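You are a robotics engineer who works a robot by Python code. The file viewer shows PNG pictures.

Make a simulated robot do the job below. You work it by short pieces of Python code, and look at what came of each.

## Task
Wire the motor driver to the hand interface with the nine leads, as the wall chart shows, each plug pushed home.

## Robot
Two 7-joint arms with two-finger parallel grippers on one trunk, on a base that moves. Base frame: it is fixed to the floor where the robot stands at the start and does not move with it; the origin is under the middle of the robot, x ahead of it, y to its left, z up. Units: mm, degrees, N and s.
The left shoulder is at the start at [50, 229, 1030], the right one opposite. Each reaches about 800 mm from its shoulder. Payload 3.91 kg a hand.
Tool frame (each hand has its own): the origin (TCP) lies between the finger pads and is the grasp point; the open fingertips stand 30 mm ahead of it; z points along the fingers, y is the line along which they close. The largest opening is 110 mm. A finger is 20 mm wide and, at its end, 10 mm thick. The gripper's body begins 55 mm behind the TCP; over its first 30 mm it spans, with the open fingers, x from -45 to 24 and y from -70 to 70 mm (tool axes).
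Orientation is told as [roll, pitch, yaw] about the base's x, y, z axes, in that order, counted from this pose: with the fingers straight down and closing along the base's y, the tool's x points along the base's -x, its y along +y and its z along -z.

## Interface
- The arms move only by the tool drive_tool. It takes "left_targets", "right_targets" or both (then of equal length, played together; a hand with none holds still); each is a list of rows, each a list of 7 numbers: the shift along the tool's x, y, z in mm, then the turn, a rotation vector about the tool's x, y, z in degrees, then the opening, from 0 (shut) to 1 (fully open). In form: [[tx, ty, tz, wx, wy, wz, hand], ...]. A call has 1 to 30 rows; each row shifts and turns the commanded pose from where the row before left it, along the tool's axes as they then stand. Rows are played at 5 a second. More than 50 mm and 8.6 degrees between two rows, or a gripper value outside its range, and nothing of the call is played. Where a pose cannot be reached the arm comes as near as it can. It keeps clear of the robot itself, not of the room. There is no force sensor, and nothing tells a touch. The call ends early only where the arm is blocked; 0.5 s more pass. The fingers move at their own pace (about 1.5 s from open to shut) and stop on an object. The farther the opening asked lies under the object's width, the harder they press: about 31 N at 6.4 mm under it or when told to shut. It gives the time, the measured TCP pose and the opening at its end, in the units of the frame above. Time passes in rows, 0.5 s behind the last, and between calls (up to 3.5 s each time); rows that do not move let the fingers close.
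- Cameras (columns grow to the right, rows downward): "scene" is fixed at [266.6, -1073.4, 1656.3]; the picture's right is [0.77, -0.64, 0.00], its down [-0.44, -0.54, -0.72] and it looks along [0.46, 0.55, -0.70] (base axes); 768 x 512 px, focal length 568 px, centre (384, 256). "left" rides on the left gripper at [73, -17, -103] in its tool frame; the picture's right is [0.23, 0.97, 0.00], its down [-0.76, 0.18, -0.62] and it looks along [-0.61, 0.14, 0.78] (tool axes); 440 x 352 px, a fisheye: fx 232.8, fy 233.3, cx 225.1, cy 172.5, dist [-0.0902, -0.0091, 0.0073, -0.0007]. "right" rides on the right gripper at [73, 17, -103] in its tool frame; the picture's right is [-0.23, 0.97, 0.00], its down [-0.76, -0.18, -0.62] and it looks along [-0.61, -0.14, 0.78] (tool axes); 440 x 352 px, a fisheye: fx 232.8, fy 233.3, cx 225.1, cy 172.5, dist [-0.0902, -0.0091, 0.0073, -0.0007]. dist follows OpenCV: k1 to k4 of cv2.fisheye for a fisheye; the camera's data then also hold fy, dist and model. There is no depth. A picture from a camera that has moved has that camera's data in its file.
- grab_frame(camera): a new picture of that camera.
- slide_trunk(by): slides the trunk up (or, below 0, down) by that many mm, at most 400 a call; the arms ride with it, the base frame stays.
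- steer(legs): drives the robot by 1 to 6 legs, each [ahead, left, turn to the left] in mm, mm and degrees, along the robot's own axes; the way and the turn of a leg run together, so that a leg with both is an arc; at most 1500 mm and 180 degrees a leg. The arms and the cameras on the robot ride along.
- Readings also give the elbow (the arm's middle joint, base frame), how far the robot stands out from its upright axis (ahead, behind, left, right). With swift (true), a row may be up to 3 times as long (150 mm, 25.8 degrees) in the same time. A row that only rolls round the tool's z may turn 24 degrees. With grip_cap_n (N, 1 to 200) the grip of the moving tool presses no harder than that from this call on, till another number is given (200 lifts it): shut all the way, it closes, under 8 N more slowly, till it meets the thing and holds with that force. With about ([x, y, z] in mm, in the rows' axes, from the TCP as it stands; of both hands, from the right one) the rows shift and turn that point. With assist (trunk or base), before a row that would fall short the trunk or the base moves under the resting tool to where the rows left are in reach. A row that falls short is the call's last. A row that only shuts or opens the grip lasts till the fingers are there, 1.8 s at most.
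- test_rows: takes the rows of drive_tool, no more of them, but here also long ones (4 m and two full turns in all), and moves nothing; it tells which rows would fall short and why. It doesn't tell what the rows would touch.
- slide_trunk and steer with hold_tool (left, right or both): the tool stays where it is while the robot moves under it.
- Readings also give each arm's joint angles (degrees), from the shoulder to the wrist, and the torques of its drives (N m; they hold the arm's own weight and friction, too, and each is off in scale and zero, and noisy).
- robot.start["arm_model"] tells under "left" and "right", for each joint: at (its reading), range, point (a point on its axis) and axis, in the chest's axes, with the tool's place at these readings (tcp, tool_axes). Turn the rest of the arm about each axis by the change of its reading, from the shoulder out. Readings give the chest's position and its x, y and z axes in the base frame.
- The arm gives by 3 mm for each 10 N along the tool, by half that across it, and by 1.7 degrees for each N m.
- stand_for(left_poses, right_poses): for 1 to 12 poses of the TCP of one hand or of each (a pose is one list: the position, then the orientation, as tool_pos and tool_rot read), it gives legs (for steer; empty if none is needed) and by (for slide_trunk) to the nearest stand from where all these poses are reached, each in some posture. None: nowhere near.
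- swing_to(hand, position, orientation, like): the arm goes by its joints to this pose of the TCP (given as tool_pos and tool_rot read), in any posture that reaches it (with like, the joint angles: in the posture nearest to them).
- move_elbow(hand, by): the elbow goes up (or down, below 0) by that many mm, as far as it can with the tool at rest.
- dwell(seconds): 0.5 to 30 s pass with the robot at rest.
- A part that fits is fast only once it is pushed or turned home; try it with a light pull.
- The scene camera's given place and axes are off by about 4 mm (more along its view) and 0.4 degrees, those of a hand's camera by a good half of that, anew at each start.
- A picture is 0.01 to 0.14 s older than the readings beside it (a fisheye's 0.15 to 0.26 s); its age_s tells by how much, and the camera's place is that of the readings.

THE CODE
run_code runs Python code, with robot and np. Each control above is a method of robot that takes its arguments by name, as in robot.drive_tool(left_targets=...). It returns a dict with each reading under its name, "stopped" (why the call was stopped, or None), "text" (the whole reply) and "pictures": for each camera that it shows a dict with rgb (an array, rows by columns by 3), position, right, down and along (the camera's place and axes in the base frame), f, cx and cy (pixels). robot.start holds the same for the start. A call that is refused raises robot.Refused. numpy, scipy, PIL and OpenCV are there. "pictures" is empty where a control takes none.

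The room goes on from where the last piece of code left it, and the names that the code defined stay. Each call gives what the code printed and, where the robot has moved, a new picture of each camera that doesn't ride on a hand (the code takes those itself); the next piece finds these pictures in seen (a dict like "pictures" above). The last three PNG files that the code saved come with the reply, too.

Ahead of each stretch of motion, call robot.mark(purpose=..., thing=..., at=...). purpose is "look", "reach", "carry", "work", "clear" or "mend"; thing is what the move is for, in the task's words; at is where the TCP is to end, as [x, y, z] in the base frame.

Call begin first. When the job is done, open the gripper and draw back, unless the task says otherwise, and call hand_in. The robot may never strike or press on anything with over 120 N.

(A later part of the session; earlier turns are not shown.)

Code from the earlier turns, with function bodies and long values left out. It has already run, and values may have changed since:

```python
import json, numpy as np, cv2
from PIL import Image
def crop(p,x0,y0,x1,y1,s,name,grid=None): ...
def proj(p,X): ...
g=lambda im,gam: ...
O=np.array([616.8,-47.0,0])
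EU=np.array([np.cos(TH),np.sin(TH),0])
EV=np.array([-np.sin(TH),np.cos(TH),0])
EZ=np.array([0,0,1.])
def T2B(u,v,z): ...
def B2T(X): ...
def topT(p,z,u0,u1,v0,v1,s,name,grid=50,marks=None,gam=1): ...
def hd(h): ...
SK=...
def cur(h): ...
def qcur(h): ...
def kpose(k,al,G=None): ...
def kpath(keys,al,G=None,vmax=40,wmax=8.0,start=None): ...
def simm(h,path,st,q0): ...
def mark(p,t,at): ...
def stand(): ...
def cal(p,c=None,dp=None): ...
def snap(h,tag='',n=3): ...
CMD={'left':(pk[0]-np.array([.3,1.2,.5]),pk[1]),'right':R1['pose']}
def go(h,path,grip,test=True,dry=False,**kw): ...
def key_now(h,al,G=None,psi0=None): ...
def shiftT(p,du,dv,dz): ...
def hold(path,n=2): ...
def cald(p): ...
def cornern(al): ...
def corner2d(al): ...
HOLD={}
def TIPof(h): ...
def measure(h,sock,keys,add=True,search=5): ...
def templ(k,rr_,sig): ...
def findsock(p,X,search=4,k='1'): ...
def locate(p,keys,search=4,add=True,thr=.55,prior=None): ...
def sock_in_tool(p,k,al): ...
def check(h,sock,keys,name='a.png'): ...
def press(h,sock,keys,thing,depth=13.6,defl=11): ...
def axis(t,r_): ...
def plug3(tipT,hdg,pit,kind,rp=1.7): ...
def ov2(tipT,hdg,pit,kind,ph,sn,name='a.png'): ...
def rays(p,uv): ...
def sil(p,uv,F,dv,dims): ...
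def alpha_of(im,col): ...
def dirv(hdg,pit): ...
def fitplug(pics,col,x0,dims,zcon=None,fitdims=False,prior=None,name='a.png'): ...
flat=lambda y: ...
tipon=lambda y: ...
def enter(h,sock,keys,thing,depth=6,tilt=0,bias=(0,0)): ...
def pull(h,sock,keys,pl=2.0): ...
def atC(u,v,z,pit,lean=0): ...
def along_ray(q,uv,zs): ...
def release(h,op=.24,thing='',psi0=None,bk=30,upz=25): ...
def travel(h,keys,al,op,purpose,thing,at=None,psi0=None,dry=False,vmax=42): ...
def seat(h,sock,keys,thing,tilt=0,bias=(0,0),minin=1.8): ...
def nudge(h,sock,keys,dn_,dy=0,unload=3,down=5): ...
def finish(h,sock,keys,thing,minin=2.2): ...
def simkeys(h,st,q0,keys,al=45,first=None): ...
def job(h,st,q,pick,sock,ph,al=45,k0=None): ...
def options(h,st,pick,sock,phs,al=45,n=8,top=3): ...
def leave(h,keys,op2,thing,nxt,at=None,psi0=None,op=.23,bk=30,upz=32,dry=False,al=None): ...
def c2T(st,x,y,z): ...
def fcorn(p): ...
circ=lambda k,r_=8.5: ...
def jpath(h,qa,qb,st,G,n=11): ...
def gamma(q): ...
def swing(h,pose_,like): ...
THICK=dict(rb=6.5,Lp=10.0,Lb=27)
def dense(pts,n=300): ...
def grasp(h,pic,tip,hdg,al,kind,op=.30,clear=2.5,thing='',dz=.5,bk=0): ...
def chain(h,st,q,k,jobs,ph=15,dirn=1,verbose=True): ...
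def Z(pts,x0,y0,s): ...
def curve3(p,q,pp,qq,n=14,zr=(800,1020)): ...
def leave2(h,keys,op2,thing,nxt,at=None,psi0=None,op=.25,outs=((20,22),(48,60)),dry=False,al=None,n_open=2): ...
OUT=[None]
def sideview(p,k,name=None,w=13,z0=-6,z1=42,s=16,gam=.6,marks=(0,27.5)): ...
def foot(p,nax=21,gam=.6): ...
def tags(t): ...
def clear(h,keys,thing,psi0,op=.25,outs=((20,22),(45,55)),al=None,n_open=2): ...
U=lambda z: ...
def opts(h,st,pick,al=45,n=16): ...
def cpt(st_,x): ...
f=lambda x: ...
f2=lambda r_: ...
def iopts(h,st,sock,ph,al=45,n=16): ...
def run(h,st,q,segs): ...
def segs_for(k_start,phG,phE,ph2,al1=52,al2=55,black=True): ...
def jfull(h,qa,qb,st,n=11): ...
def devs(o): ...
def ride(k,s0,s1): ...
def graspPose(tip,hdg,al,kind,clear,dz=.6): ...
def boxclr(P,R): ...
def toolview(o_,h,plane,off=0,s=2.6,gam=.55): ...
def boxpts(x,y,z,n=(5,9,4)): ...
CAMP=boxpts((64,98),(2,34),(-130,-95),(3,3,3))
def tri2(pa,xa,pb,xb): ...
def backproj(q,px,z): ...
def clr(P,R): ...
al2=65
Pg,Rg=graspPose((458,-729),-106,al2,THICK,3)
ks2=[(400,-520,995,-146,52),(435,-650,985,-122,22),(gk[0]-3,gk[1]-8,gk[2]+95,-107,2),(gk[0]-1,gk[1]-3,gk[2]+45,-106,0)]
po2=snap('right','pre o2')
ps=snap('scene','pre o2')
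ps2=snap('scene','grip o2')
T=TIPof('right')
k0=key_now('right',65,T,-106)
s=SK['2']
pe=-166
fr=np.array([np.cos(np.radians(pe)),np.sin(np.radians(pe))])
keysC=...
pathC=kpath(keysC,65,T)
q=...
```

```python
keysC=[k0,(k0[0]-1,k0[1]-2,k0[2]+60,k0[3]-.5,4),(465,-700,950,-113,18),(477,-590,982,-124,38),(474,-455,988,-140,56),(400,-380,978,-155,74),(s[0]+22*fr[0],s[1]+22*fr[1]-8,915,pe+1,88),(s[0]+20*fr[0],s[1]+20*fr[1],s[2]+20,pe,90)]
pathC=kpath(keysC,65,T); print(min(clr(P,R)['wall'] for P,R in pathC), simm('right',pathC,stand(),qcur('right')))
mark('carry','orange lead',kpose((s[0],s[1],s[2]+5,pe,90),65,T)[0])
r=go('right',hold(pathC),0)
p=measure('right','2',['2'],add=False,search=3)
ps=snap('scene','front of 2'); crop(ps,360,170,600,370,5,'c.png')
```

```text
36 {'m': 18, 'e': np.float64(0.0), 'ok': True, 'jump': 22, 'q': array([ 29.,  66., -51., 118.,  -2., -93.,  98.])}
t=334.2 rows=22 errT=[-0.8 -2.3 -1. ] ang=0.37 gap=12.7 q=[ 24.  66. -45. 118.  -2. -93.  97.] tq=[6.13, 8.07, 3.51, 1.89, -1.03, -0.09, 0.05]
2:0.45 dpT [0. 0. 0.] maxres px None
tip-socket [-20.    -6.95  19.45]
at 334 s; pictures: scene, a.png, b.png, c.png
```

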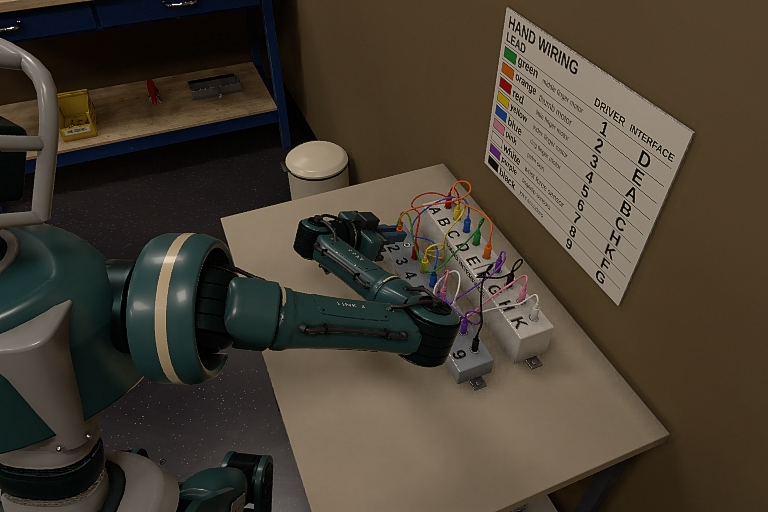

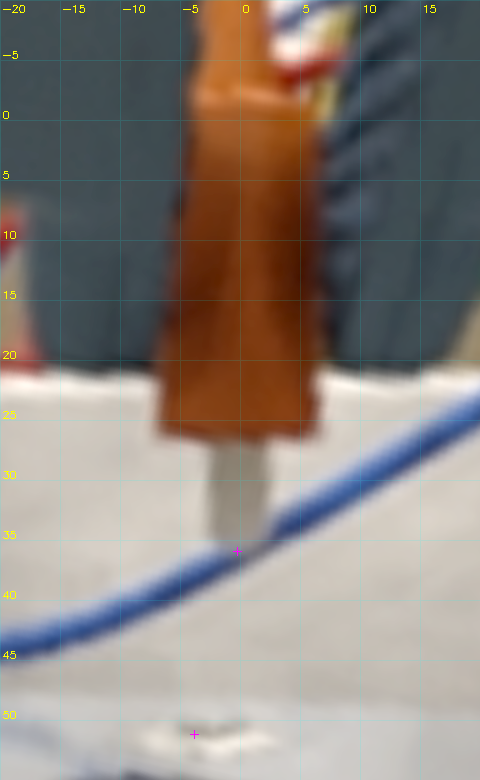

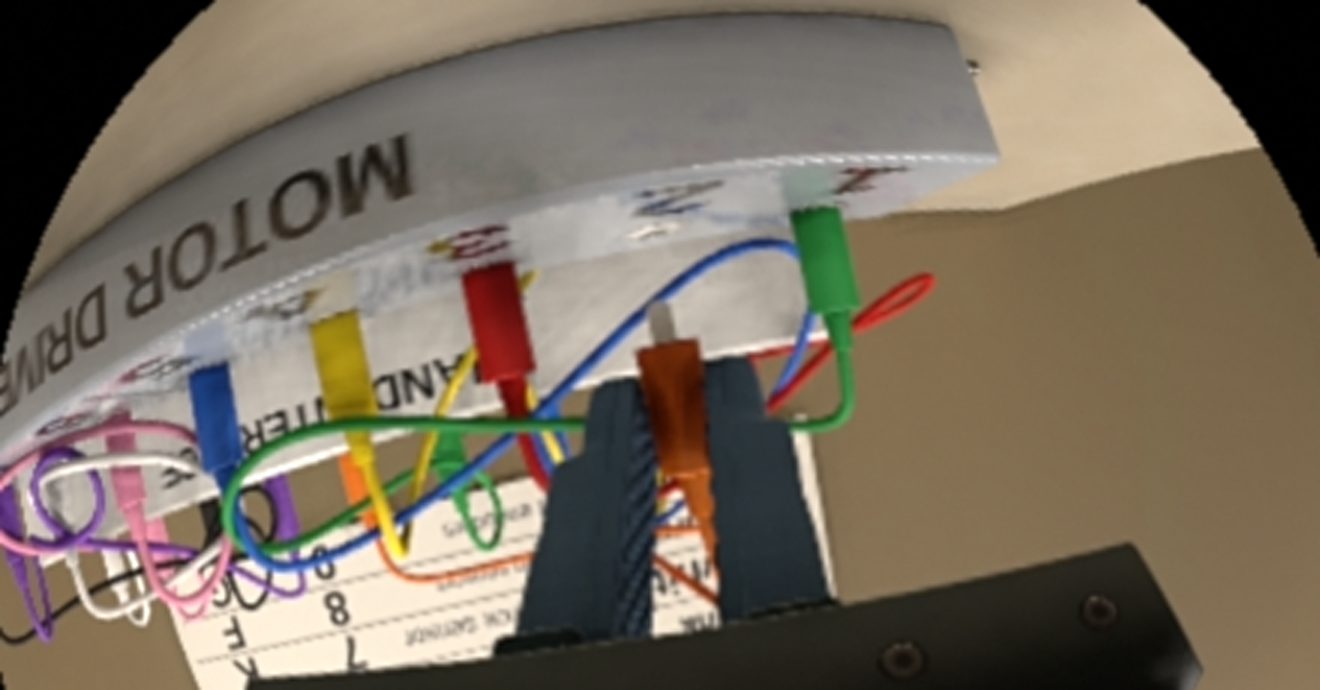

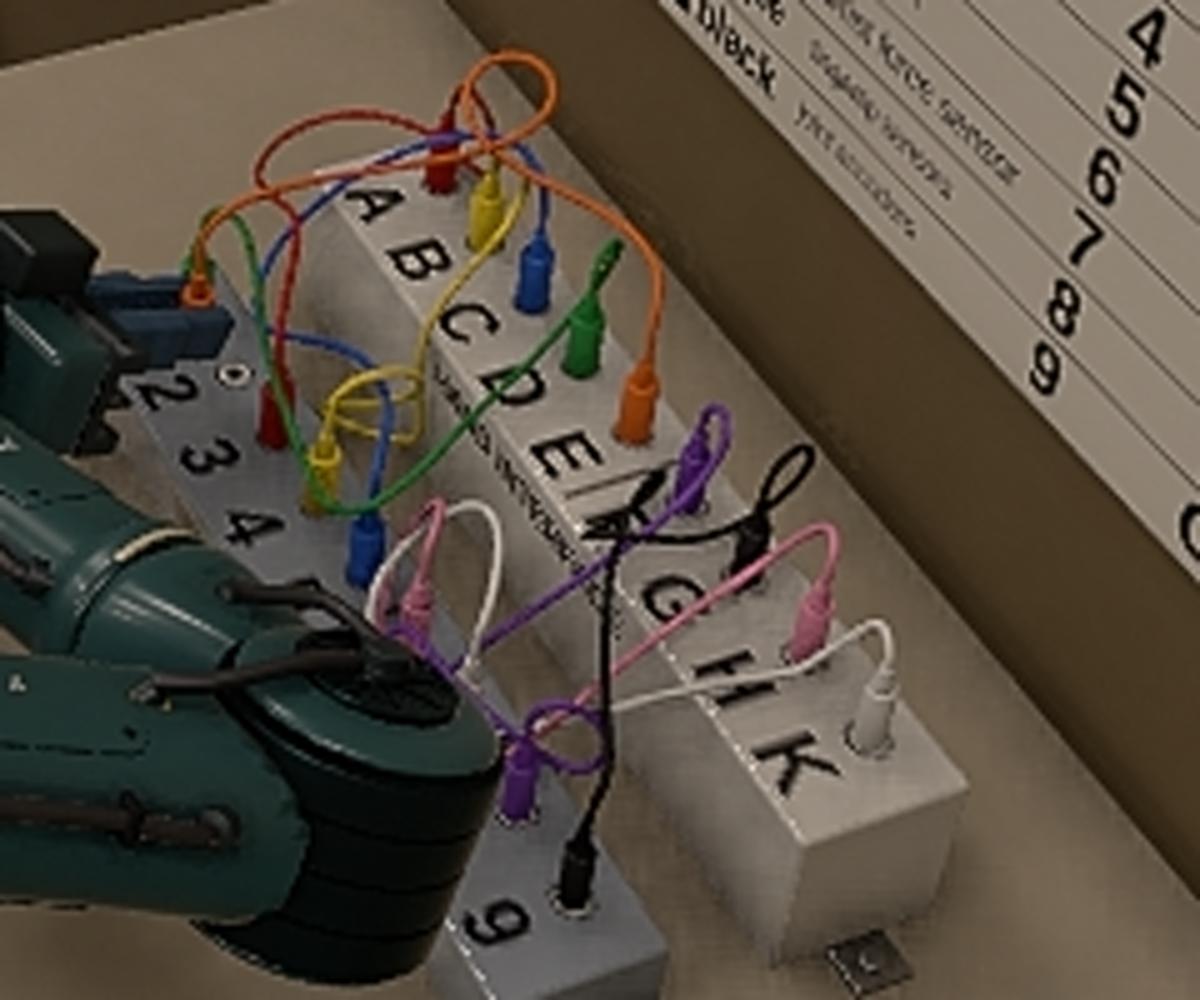

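```python
p2=snap('right','front of 2 b',n=8)
p2['dp']=np.zeros(6)
ims=[sideview(p2,k,w=12,z0=-8,z1=34,s=14) for k in ['5','4','3','2','1']]
Image.fromarray(np.hstack(ims)).save('a.png')
def lat_off(p,k,zs=(4,20),chan=None):
    q=cald(p); X=T2B(*SK[k]); f=X-q['position']; f[2]=0; dist=np.linalg.norm(f); f/=dist; a=np.cross(f,EZ)
    A,Zz=np.meshgrid(np.arange(-11,11.01,.1),np.arange(zs[0],zs[1],.5)); uv=proj(q,X+A[...,None]*a+Zz[...,None]*EZ).astype(np.float32)
    im=cv2.remap(p['rgb'].astype(np.float32),uv[...,0],uv[...,1],cv2.INTER_CUBIC).mean(0)
    gr=np.linalg.norm(np.gradient(im,axis=0),axis=1); x=A[0]; out=[]
    for sg in(-1,1):
        m=(x*sg>3.5)&(x*sg<9.5); x0=x[m][np.argmax(gr[m])]; w_=gr*(np.abs(x-x0)<1.3); out.append((w_**2*x).sum()/(w_**2).sum())
    return np.mean(out),out[1]-out[0],np.array([a@EU,a@EV]),dist
for k,zs in (('1',(3,12)),('3',(3,12)),('4',(3,12)),('5',(3,12))): print(k,lat_off(p2,k,zs))
```

```text
1 (np.float64(1.0674479693893844), np.float64(13.127145861631575), array([ 0.38, -0.92]), np.float64(180.8342361052246))
3 (np.float64(0.5644429751632871), np.float64(13.379185343005386), array([-0.09, -1.  ]), np.float64(167.39744787539564))
4 (np.float64(0.28719507954140866), np.float64(13.311482511706359), array([-0.32, -0.95]), np.float64(176.02297476361946))
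5 (np.float64(0.4667249205649262), np.float64(13.258590670162192), array([-0.51, -0.86]), np.float64(193.59949102348364))
at 334 s; pictures: a.png
```

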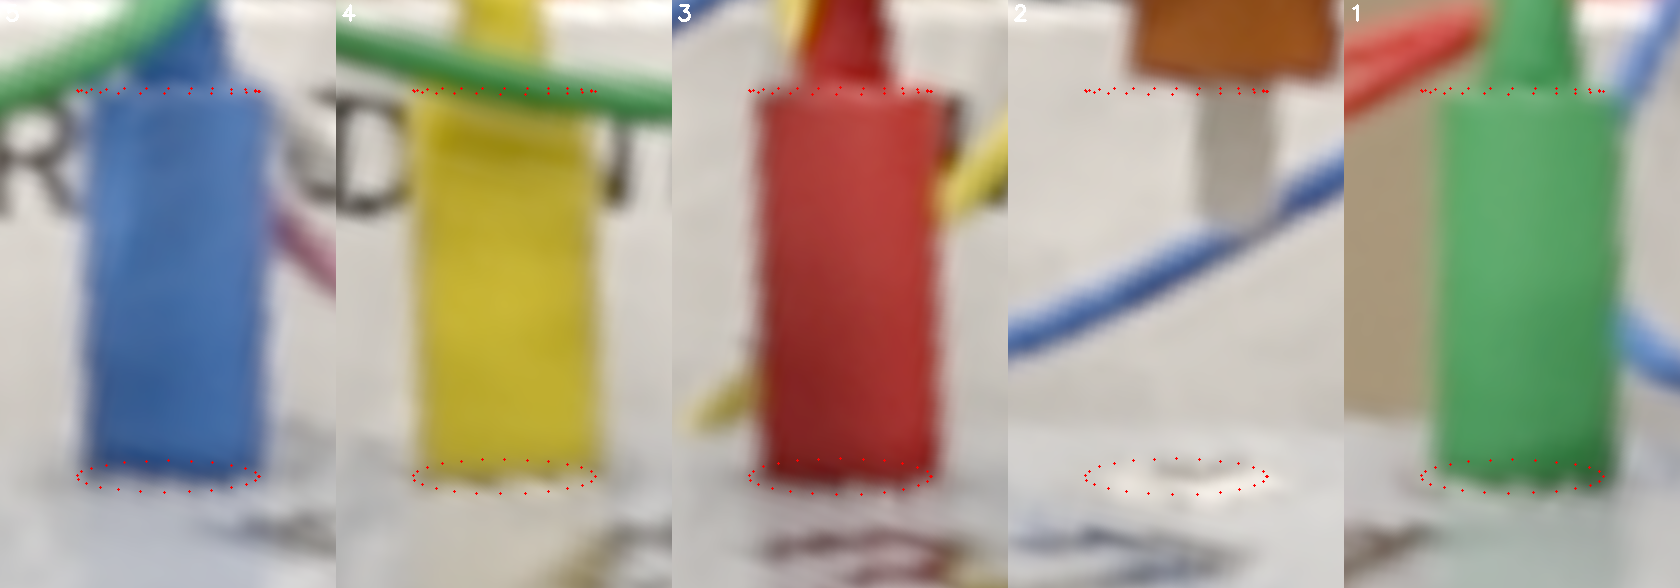

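```python
_locate0=locate
def locate2(p,keys=None,search=0,add=False,thr=0,prior=None):
    p['dp']=np.zeros(6); A_=[];b_=[]
    for k in('1','3','4'):
        o_,w_,a_,_=lat_off(p,k,(3,12))
        if abs(w_-13.2)<.7: A_.append(a_/.2); b_.append(o_/.2)
    A_+= [np.array([1,0])/.8,np.array([0,1])/2]; b_+=[0,0]
    x=np.linalg.lstsq(np.array(A_),np.array(b_),rcond=None)[0]
    dp=-(x[0]*EU+x[1]*EV); p['dp']=np.r_[dp,0,0,0]; p['ob']=[]; print('plug fit n',len(b_)-2,'dpT',(-x).round(2))
    return p['pose'][0]+dp,p['pose'][1]
locate=locate2
P,R=locate2(p2); tip=B2T(P+R@T); e=np.array(SK['2'])-tip; print(e)
c0=CMD['right']
path=[shiftT(c0,e[0]*f_,e[1]*f_,z_) for f_,z_ in((.1,-6),(.4,-12),(.78,e[2]+5),(1,e[2]+4))]
mark('carry','orange lead',path[-1][0])
r=go('right',hold(path),0,test=False)
p=measure('right','2',['2'],add=False)
ims=[sideview(p,k,w=12,z0=-8,z1=42,s=14) for k in ['3','2','1']]
Image.fromarray(np.hstack(ims)).save('c.png')
```

```text
plug fit n 3 dpT [-0.91  0.67]
[ 20.92   6.27 -19.45]
t=335.5 rows=6 errT=[-0.2 -1.7  0.4] ang=0.18 gap=12.7 q=[ 24.  65. -45. 113.  -4. -88.  96.] tq=[6.77, 9.52, 3.7, 2.0, -0.91, -0.21, 0.02]
plug fit n 3 dpT [-1.29 -0.23]
tip-socket [ 0.16 -0.11  4.7 ]
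at 336 s; pictures: scene, a.png, b.png, c.png
```

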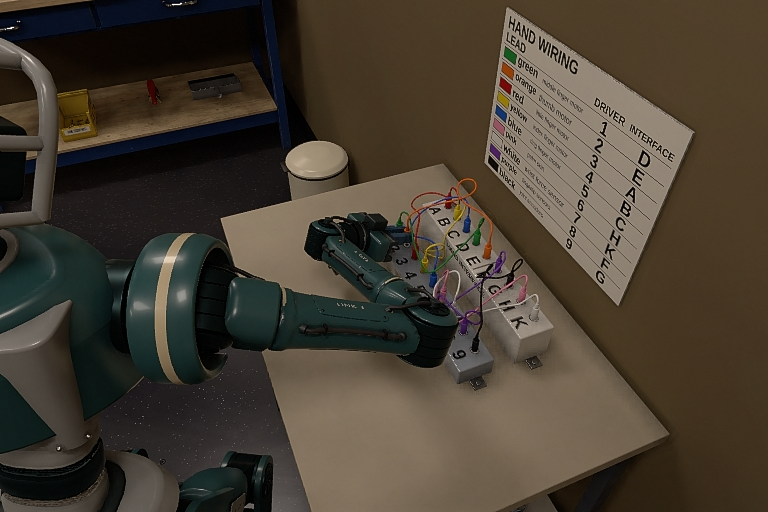

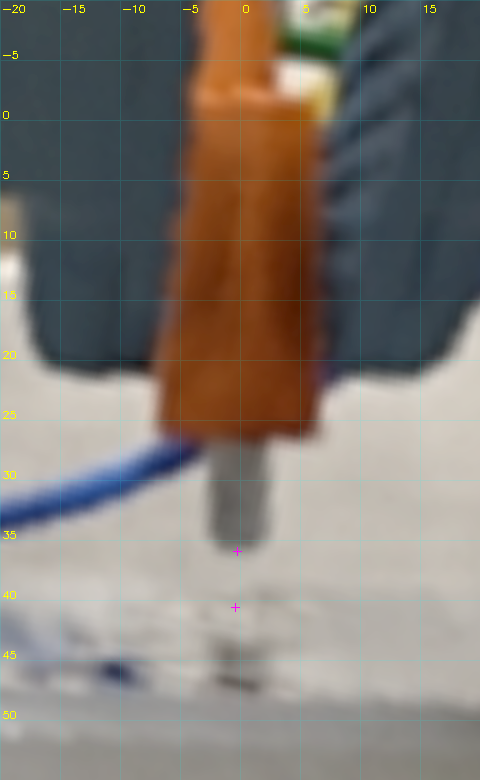

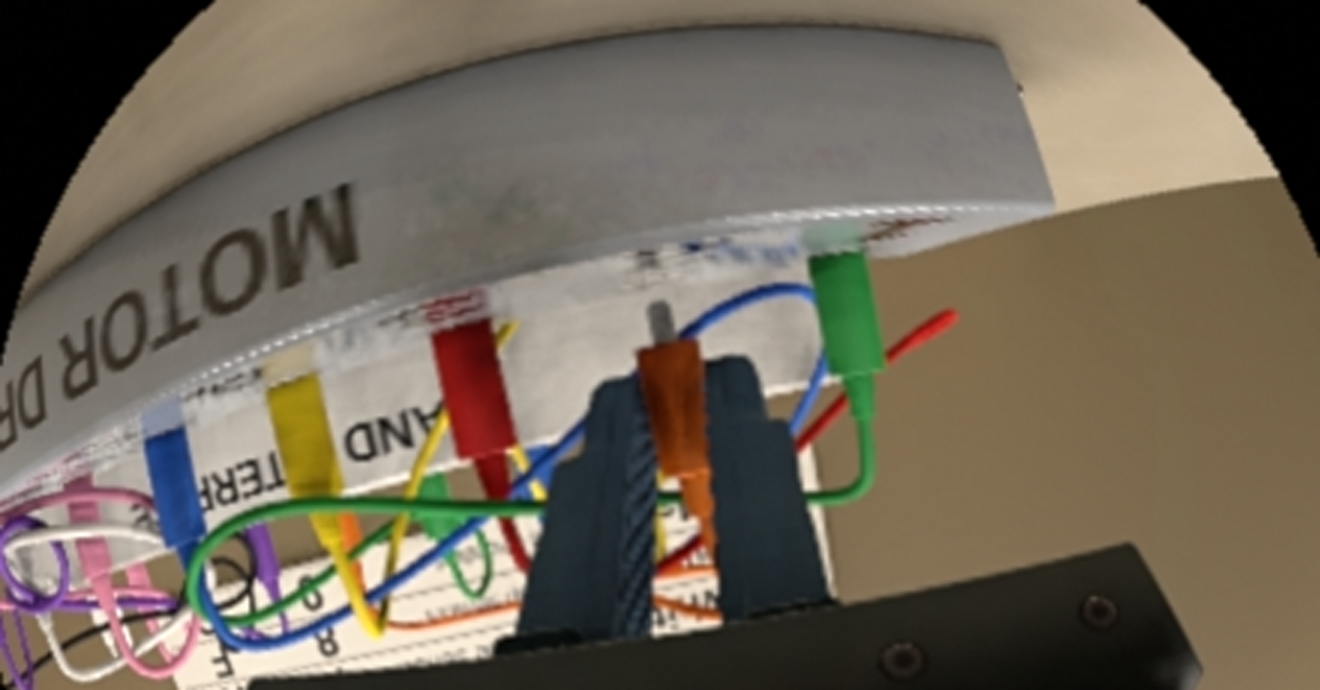

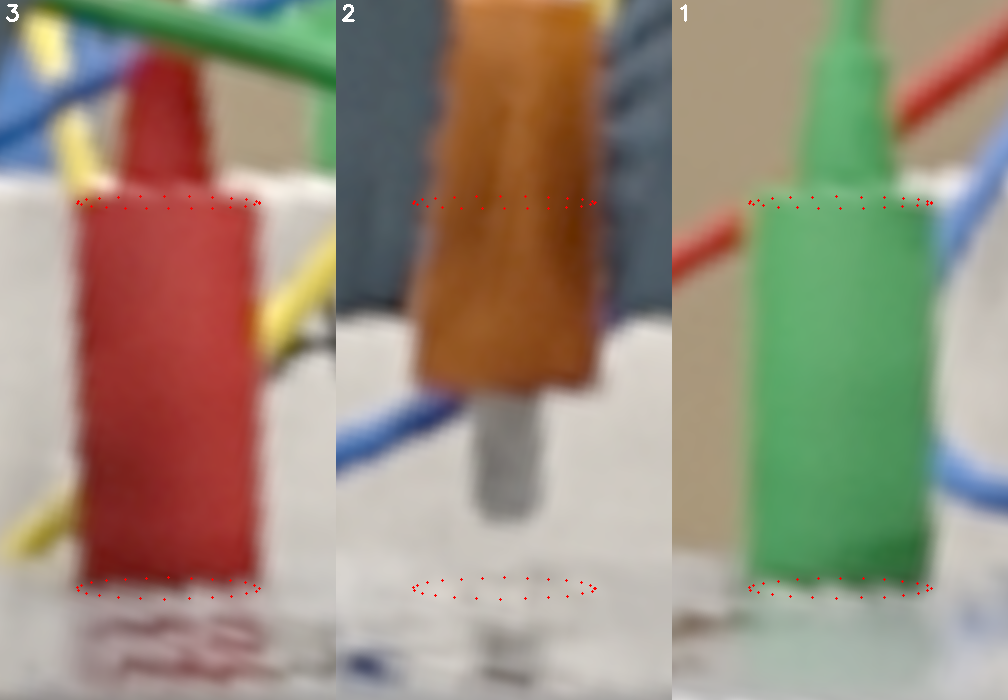

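```python
ok=seat('right','2',['2'],'orange lead',bias=(-.3,0))
print(ok,HOLD['right']['e'])
p=snap('right','2 seated',n=5); locate2(p)
ims=[sideview(p,k,w=12,z0=-8,z1=42,s=14) for k in ['4','3','2','1']]
Image.fromarray(np.hstack(ims)).save('c.png'); crop(p,0,0,440,230,3,'b.png')
```

```text
t=336.8 rows=6 errT=[-0.5 -1.9  2. ] ang=0.06 gap=12.7 q=[ 24.  64. -45. 112.  -4. -88.  97.] tq=[5.98, 7.09, 3.33, 1.4, -0.44, 0.76, 0.05]
plug fit n 3 dpT [-0.62  0.04]
tip-socket [-0.6  0.2 -3.3] deflT [-0.2  0.2  1.8] F [-5.7  0.3  4.7] chest [-7. -3.] sock(d,n,y) [32.6  24.53 -0.09]
t=338.1 rows=6 errT=[-2.1 -3.  10.3] ang=0.88 gap=12.7 q=[ 23.  63. -46. 111.  -6. -87.  98.] tq=[1.99, 4.37, 0.53, 0.51, 1.69, 1.4, 0.05]
plug fit n 3 dpT [-0.44  0.4 ]
tip-socket [-0.61  0.15 -9.61] deflT [-0.7 -0.2 10.8] F [-7.2 -0.3 15.2] chest [-21.  -4.] sock(d,n,y) [26.29 24.69  0.02]
t=339.0 rows=4 errT=[-1.1 -0.9 -0.6] ang=0.49 gap=12.7 q=[ 24.  63. -45. 111.  -4. -87.  97.] tq=[8.74, 8.76, 4.92, 2.26, -1.59, 0.74, 0.07]
plug fit n 3 dpT [-0.65 -0.44]
tip-socket [-0.76  0.08 -9.86] deflT [-0.   0.2 -1.7] F [-6.   0.  -0.9] chest [ 1. -3.] sock(d,n,y) [26.03 24.61 -0.03]
moved out by -0.25
True [-0.76  0.08 -9.86]
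plug fit n 3 dpT [-0.64 -0.45]
at 339 s; pictures: scene, a.png, c.png, b.png
```

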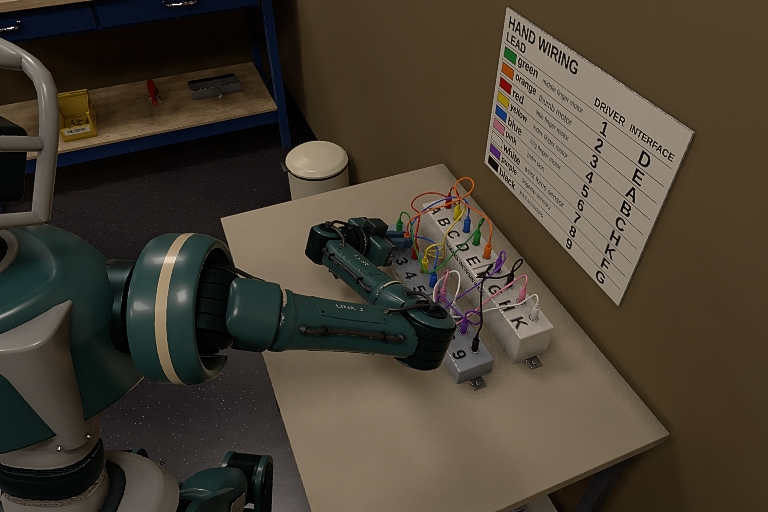

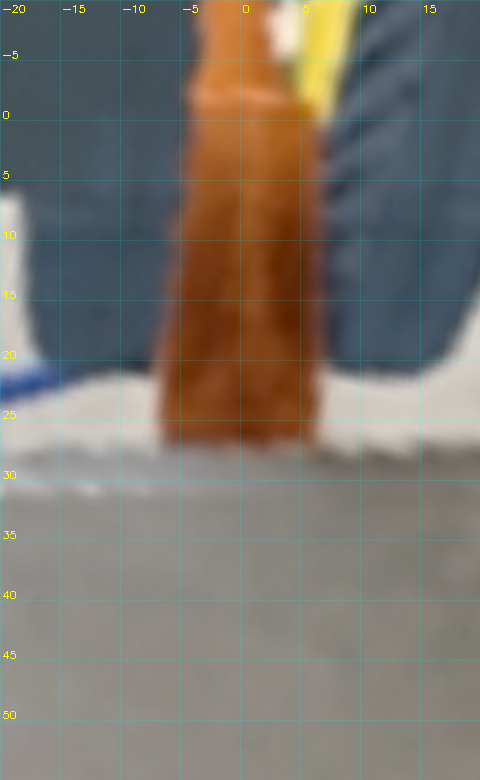

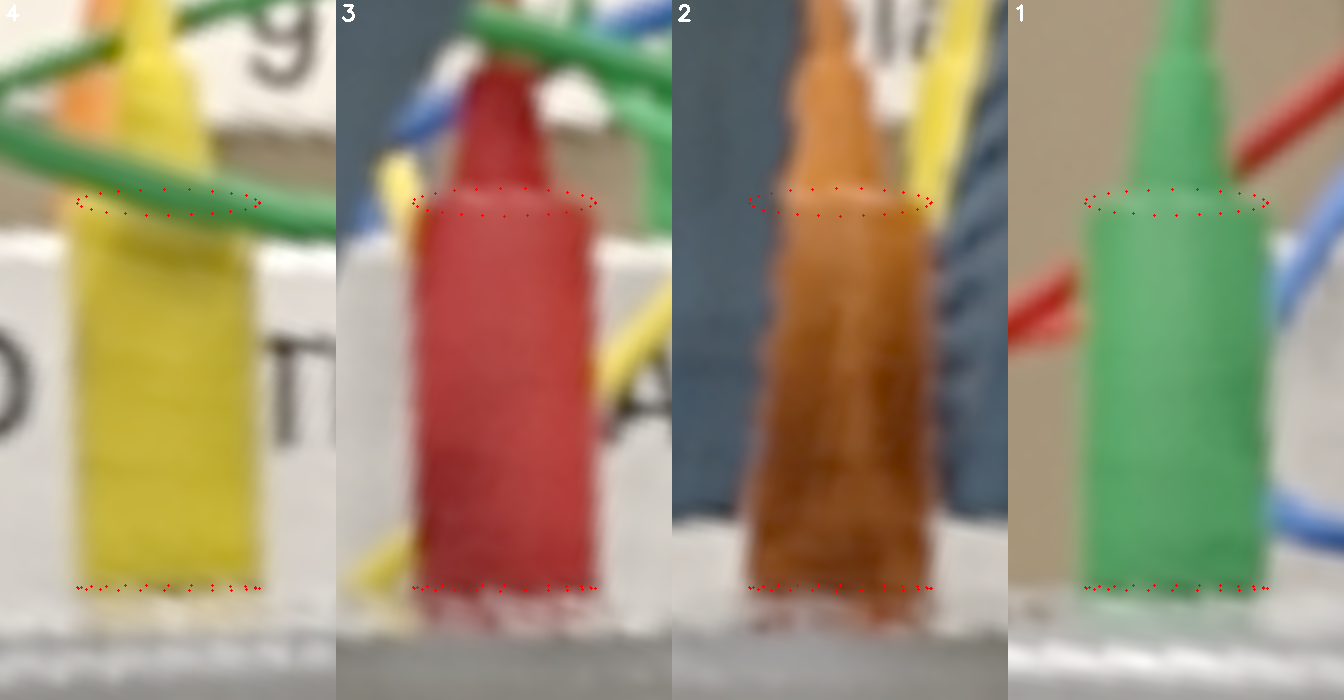

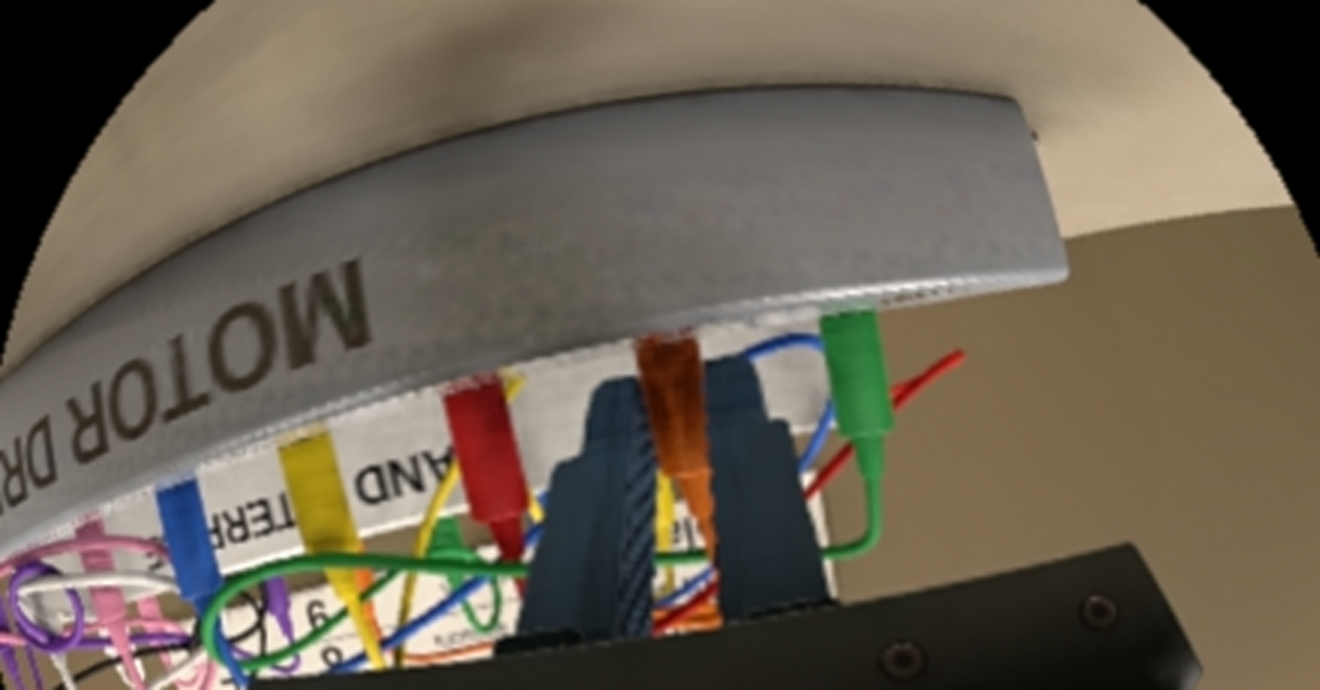

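```python
locate=_locate0
k0=key_now('right',65,psi0=-166); print(np.round(k0,1)); b=hd(k0[3]); b=np.array([b@EU,b@EV])
for KE in [(240,-400,950,-165,76),(230,-410,940,-165,78),(250,-400,960,-168,74),(220,-380,930,-165,80)]:
    ks=[k0]+[(k0[0]+x*b[0],k0[1]+x*b[1],k0[2]+z,k0[3],k0[4]) for x,z in((26,12),(58,38))]+[KE]
    path=kpath(ks,65,vmax=42,wmax=8.3); P,R=path[-1]
    print(KE,simm('right',path,stand(),qcur('right')),'lens',B2T(P+R@np.array([73,17,-103])).round(),go('right',path,.25,dry=True))
```

```text
[ 342.1 -287.4  864.1 -166.    89.8]
TEST: right hand would fall short: row 5, 6 (row 5: joint 4 at its end (1 is at the shoulder); short by 14.0 mm and 2.0 degrees; the last pose is in reach with the trunk moved by 100.0 mm; with assist the robot looks for a place from which the rows are in reach)
(240, -400, 950, -165, 76) {'m': 2, 'e': np.float64(22.6), 'ok': True, 'jump': 16, 'q': array([  16.,   79.,  -30.,  142.,   22., -106.,  101.])} lens [  90. -422.  968.] None
TEST: right hand would fall short: row 5, 6 (row 5: joint 4 at its end (1 is at the shoulder); short by 25.0 mm and 3.0 degrees; the last pose is in reach with the trunk moved by 100.0 mm; with assist the robot looks for a place from which the rows are in reach)
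(230, -410, 940, -165, 78) {'m': 2, 'e': np.float64(35.1), 'ok': True, 'jump': 12, 'q': array([  15.,   76.,  -32.,  142.,   17., -108.,  101.])} lens [  80. -433.  953.] None
TEST: right hand would fall short: row 6 (row 6: joint 4 at its end (1 is at the shoulder); short by 19.0 mm and 3.0 degrees; the last pose is in reach with the trunk moved by 50.0 mm; with assist the robot looks for a place from which the rows are in reach)
(250, -400, 960, -168, 74) {'m': 2, 'e': np.float64(21.8), 'ok': True, 'jump': 18, 'q': array([  19.,   89.,  -27.,  142.,   38., -100.,  105.])} lens [ 100. -414.  983.] None
TEST: right hand would fall short: row 6 (row 6: joint 4 at its end (1 is at the shoulder); short by 18.0 mm and 2.0 degrees; the last pose is in reach with the trunk moved by 50.0 mm; with assist the robot looks for a place from which the rows are in reach)
(220, -380, 930, -165, 80) {'m': 2, 'e': np.float64(30.0), 'ok': True, 'jump': 8, 'q': array([  16.,   70.,  -35.,  142.,   11., -113.,   98.])} lens [  70. -403.  937.] None
at 339 s; pictures: scene
```

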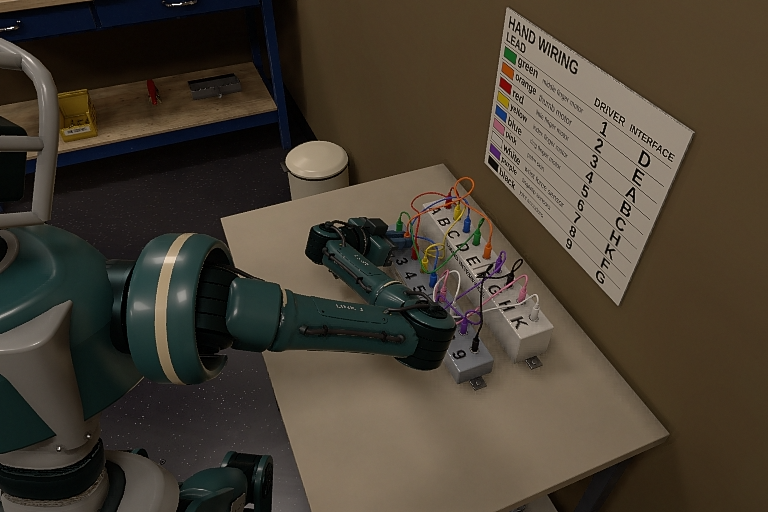

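```python
for KE in [(250,-310,965,-175,70),(240,-300,960,-178,70),(250,-330,970,-180,66),(235,-310,975,-180,62)]:
    ks=[k0]+[(k0[0]+x*b[0],k0[1]+x*b[1],k0[2]+z,k0[3],k0[4]) for x,z in((26,12),(58,38))]+[KE]
    path=kpath(ks,65,vmax=42,wmax=8.3); P,R=path[-1]
    print(KE,simm('right',path,stand(),qcur('right')),'lens',B2T(P+R@np.array([73,17,-103])).round(),go('right',path,.25,dry=True))
```

```text
test ok 6
(250, -310, 965, -175, 70) {'m': 2, 'e': np.float64(0.0), 'ok': True, 'jump': 22, 'q': array([  72.,   69.,  -73.,  127.,   42., -112.,  108.])} lens [ 102. -306.  998.] True
test ok 6
(240, -300, 960, -178, 70) {'m': 2, 'e': np.float64(0.0), 'ok': True, 'jump': 38, 'q': array([  84.,   65.,  -89.,  125.,   46., -112.,  116.])} lens [  92. -288.  993.] True
test ok 7
(250, -330, 970, -180, 66) {'m': 2, 'e': np.float64(0.0), 'ok': True, 'jump': 27, 'q': array([  81.,   72.,  -81.,  127.,   51., -111.,  113.])} lens [ 105. -313. 1014.] True
test ok 7
(235, -310, 975, -180, 62) {'m': 2, 'e': np.float64(0.0), 'ok': True, 'jump': 37, 'q': array([  91.,   68.,  -89.,  124.,   58., -110.,  116.])} lens [  94. -293. 1029.] True
at 339 s; pictures: scene
```

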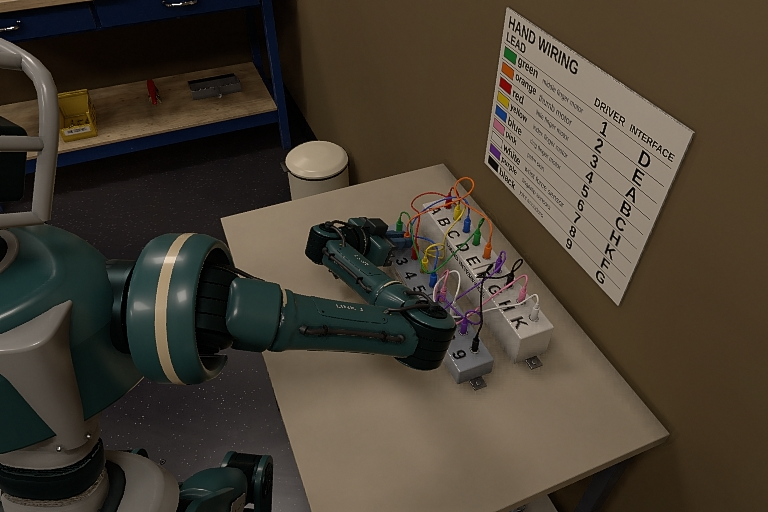

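```python
best=None
for KE in [(250,-315,965,-160,70),(250,-310,965,-155,68),(245,-300,960,-158,72),(255,-310,975,-160,64),(245,-290,965,-152,68)]:
    ks=[k0]+[(k0[0]+x*b[0],k0[1]+x*b[1],k0[2]+z,k0[3],k0[4]) for x,z in((26,12),(58,38))]+[KE]
    o_=simm('right',kpath(ks,65,vmax=42,wmax=8.3),stand(),qcur('right')); print(KE,o_)
    if best is None or o_['m']>best[0]: best=(o_['m'],KE)
if best[0]>=6:
    r=clear('right',[best[1]],'orange lead',psi0=-166,op=.27,outs=((26,12),(58,38)),al=65)
    pf=snap('right','final',n=8); sf=snap('scene','final',n=8)
    crop(pf,0,0,440,230,3,'a.png'); crop(sf,360,165,580,385,5,'b.png')
```

```text
(250, -315, 965, -160, 70) {'m': 9, 'e': np.float64(0.0), 'ok': True, 'jump': 15, 'q': array([  36.,   73.,  -36.,  134.,   35., -104.,   89.])}
(250, -310, 965, -155, 68) {'m': 9, 'e': np.float64(0.0), 'ok': True, 'jump': 15, 'q': array([ 35.,  76., -34., 134.,  39., -98.,  85.])}
(245, -300, 960, -158, 72) {'m': 9, 'e': np.float64(0.0), 'ok': True, 'jump': 14, 'q': array([  36.,   69.,  -37.,  134.,   30., -104.,   87.])}
(255, -310, 975, -160, 64) {'m': 8, 'e': np.float64(0.0), 'ok': True, 'jump': 14, 'q': array([  46.,   74.,  -40.,  130.,   46., -103.,   87.])}
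(245, -290, 965, -152, 68) {'m': 10, 'e': np.float64(0.0), 'ok': True, 'jump': 13, 'q': array([ 39.,  72., -37., 132.,  38., -98.,  82.])}
{'m': 10, 'e': np.float64(0.0), 'ok': True, 'jump': 13, 'q': array([ 39.,  72., -37., 132.,  38., -98.,  82.])}
test ok 7
t=341.4 rows=10 errT=[ 0.7 -2.   2. ] ang=0.57 gap=29.6 q=[  33.   70.  -30.  132.   38. -100.   79.] tq=[5.88, 8.06, 3.76, 0.77, -0.6, 0.29, -0.03]
at 341 s; pictures: scene, a.png, b.png
```

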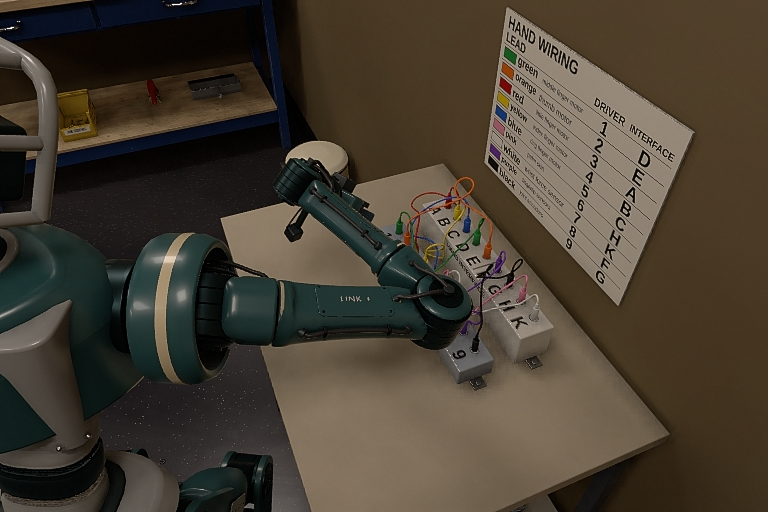

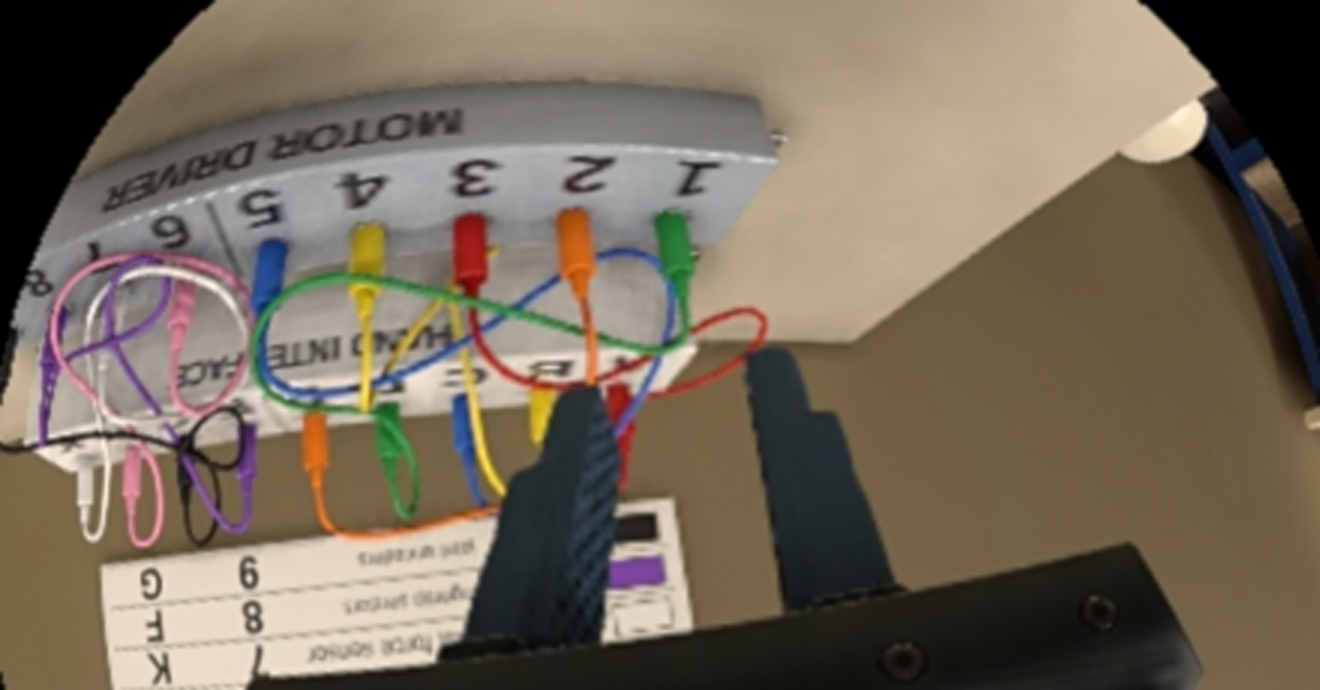

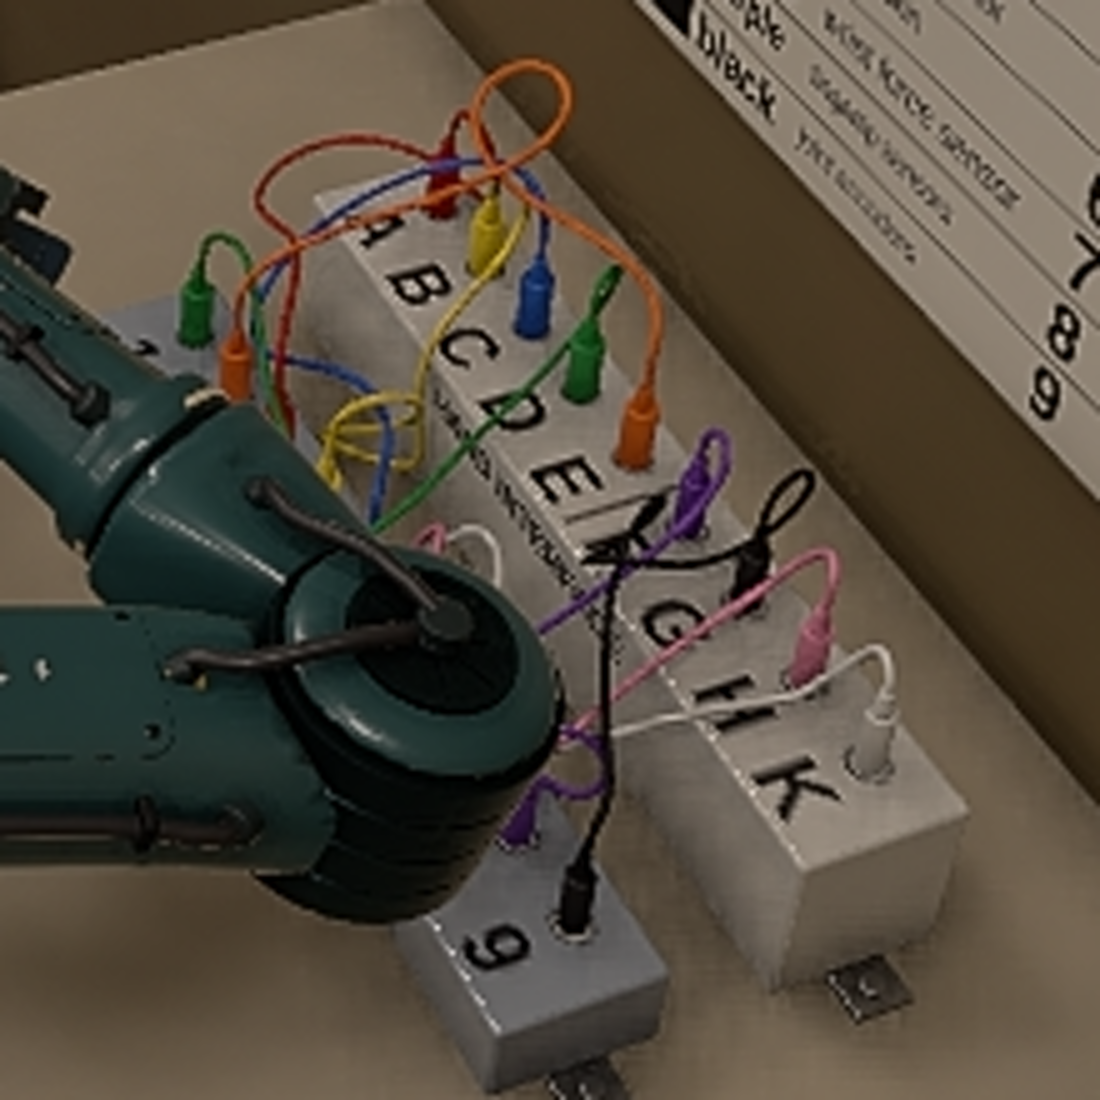

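```python
locate2(pf)
r1=np.hstack([sideview(pf,k,w=11,z0=-6,z1=42,s=8) for k in '123456789'])
r2=np.hstack([sideview(pf,k,w=11,z0=-6,z1=42,s=8) for k in 'ABCDEFGHK'])
r3=np.hstack([sideview(sf,k,w=11,z0=-6,z1=42,s=8) for k in 'ABCDEFGHK'])
Image.fromarray(np.vstack([r1,r2,r3])).save('a.png')
pa=tags('after G')[0]; sa=tags('after G')[1]
r4=np.hstack([sideview(pa,k,w=11,z0=-6,z1=42,s=10) for k in '6789']+[sideview(sa,k,w=11,z0=-6,z1=42,s=10) for k in '89'])
r5=np.hstack([sideview(p2,k,w=11,z0=-6,z1=42,s=10) for k in '5678']+[sideview(sf,k,w=11,z0=-6,z1=42,s=10) for k in '89'])
Image.fromarray(np.vstack([r4,r5])).save('b.png')
q_=cal(sf); Vv,Zz=np.meshgrid(np.arange(-180,-760,-.5),np.arange(1260,860,-.5)); X=O+577*EU+Vv[...,None]*EV+Zz[...,None]*EZ
uv=proj(q_,X).astype(np.float32); Image.fromarray(g(cv2.remap(sf['rgb'],uv[...,0],uv[...,1],cv2.INTER_CUBIC),.7)).save('c.png')
```

```text
plug fit n 3 dpT [ 1.61 -2.1 ]
at 341 s; pictures: a.png, b.png, c.png
```

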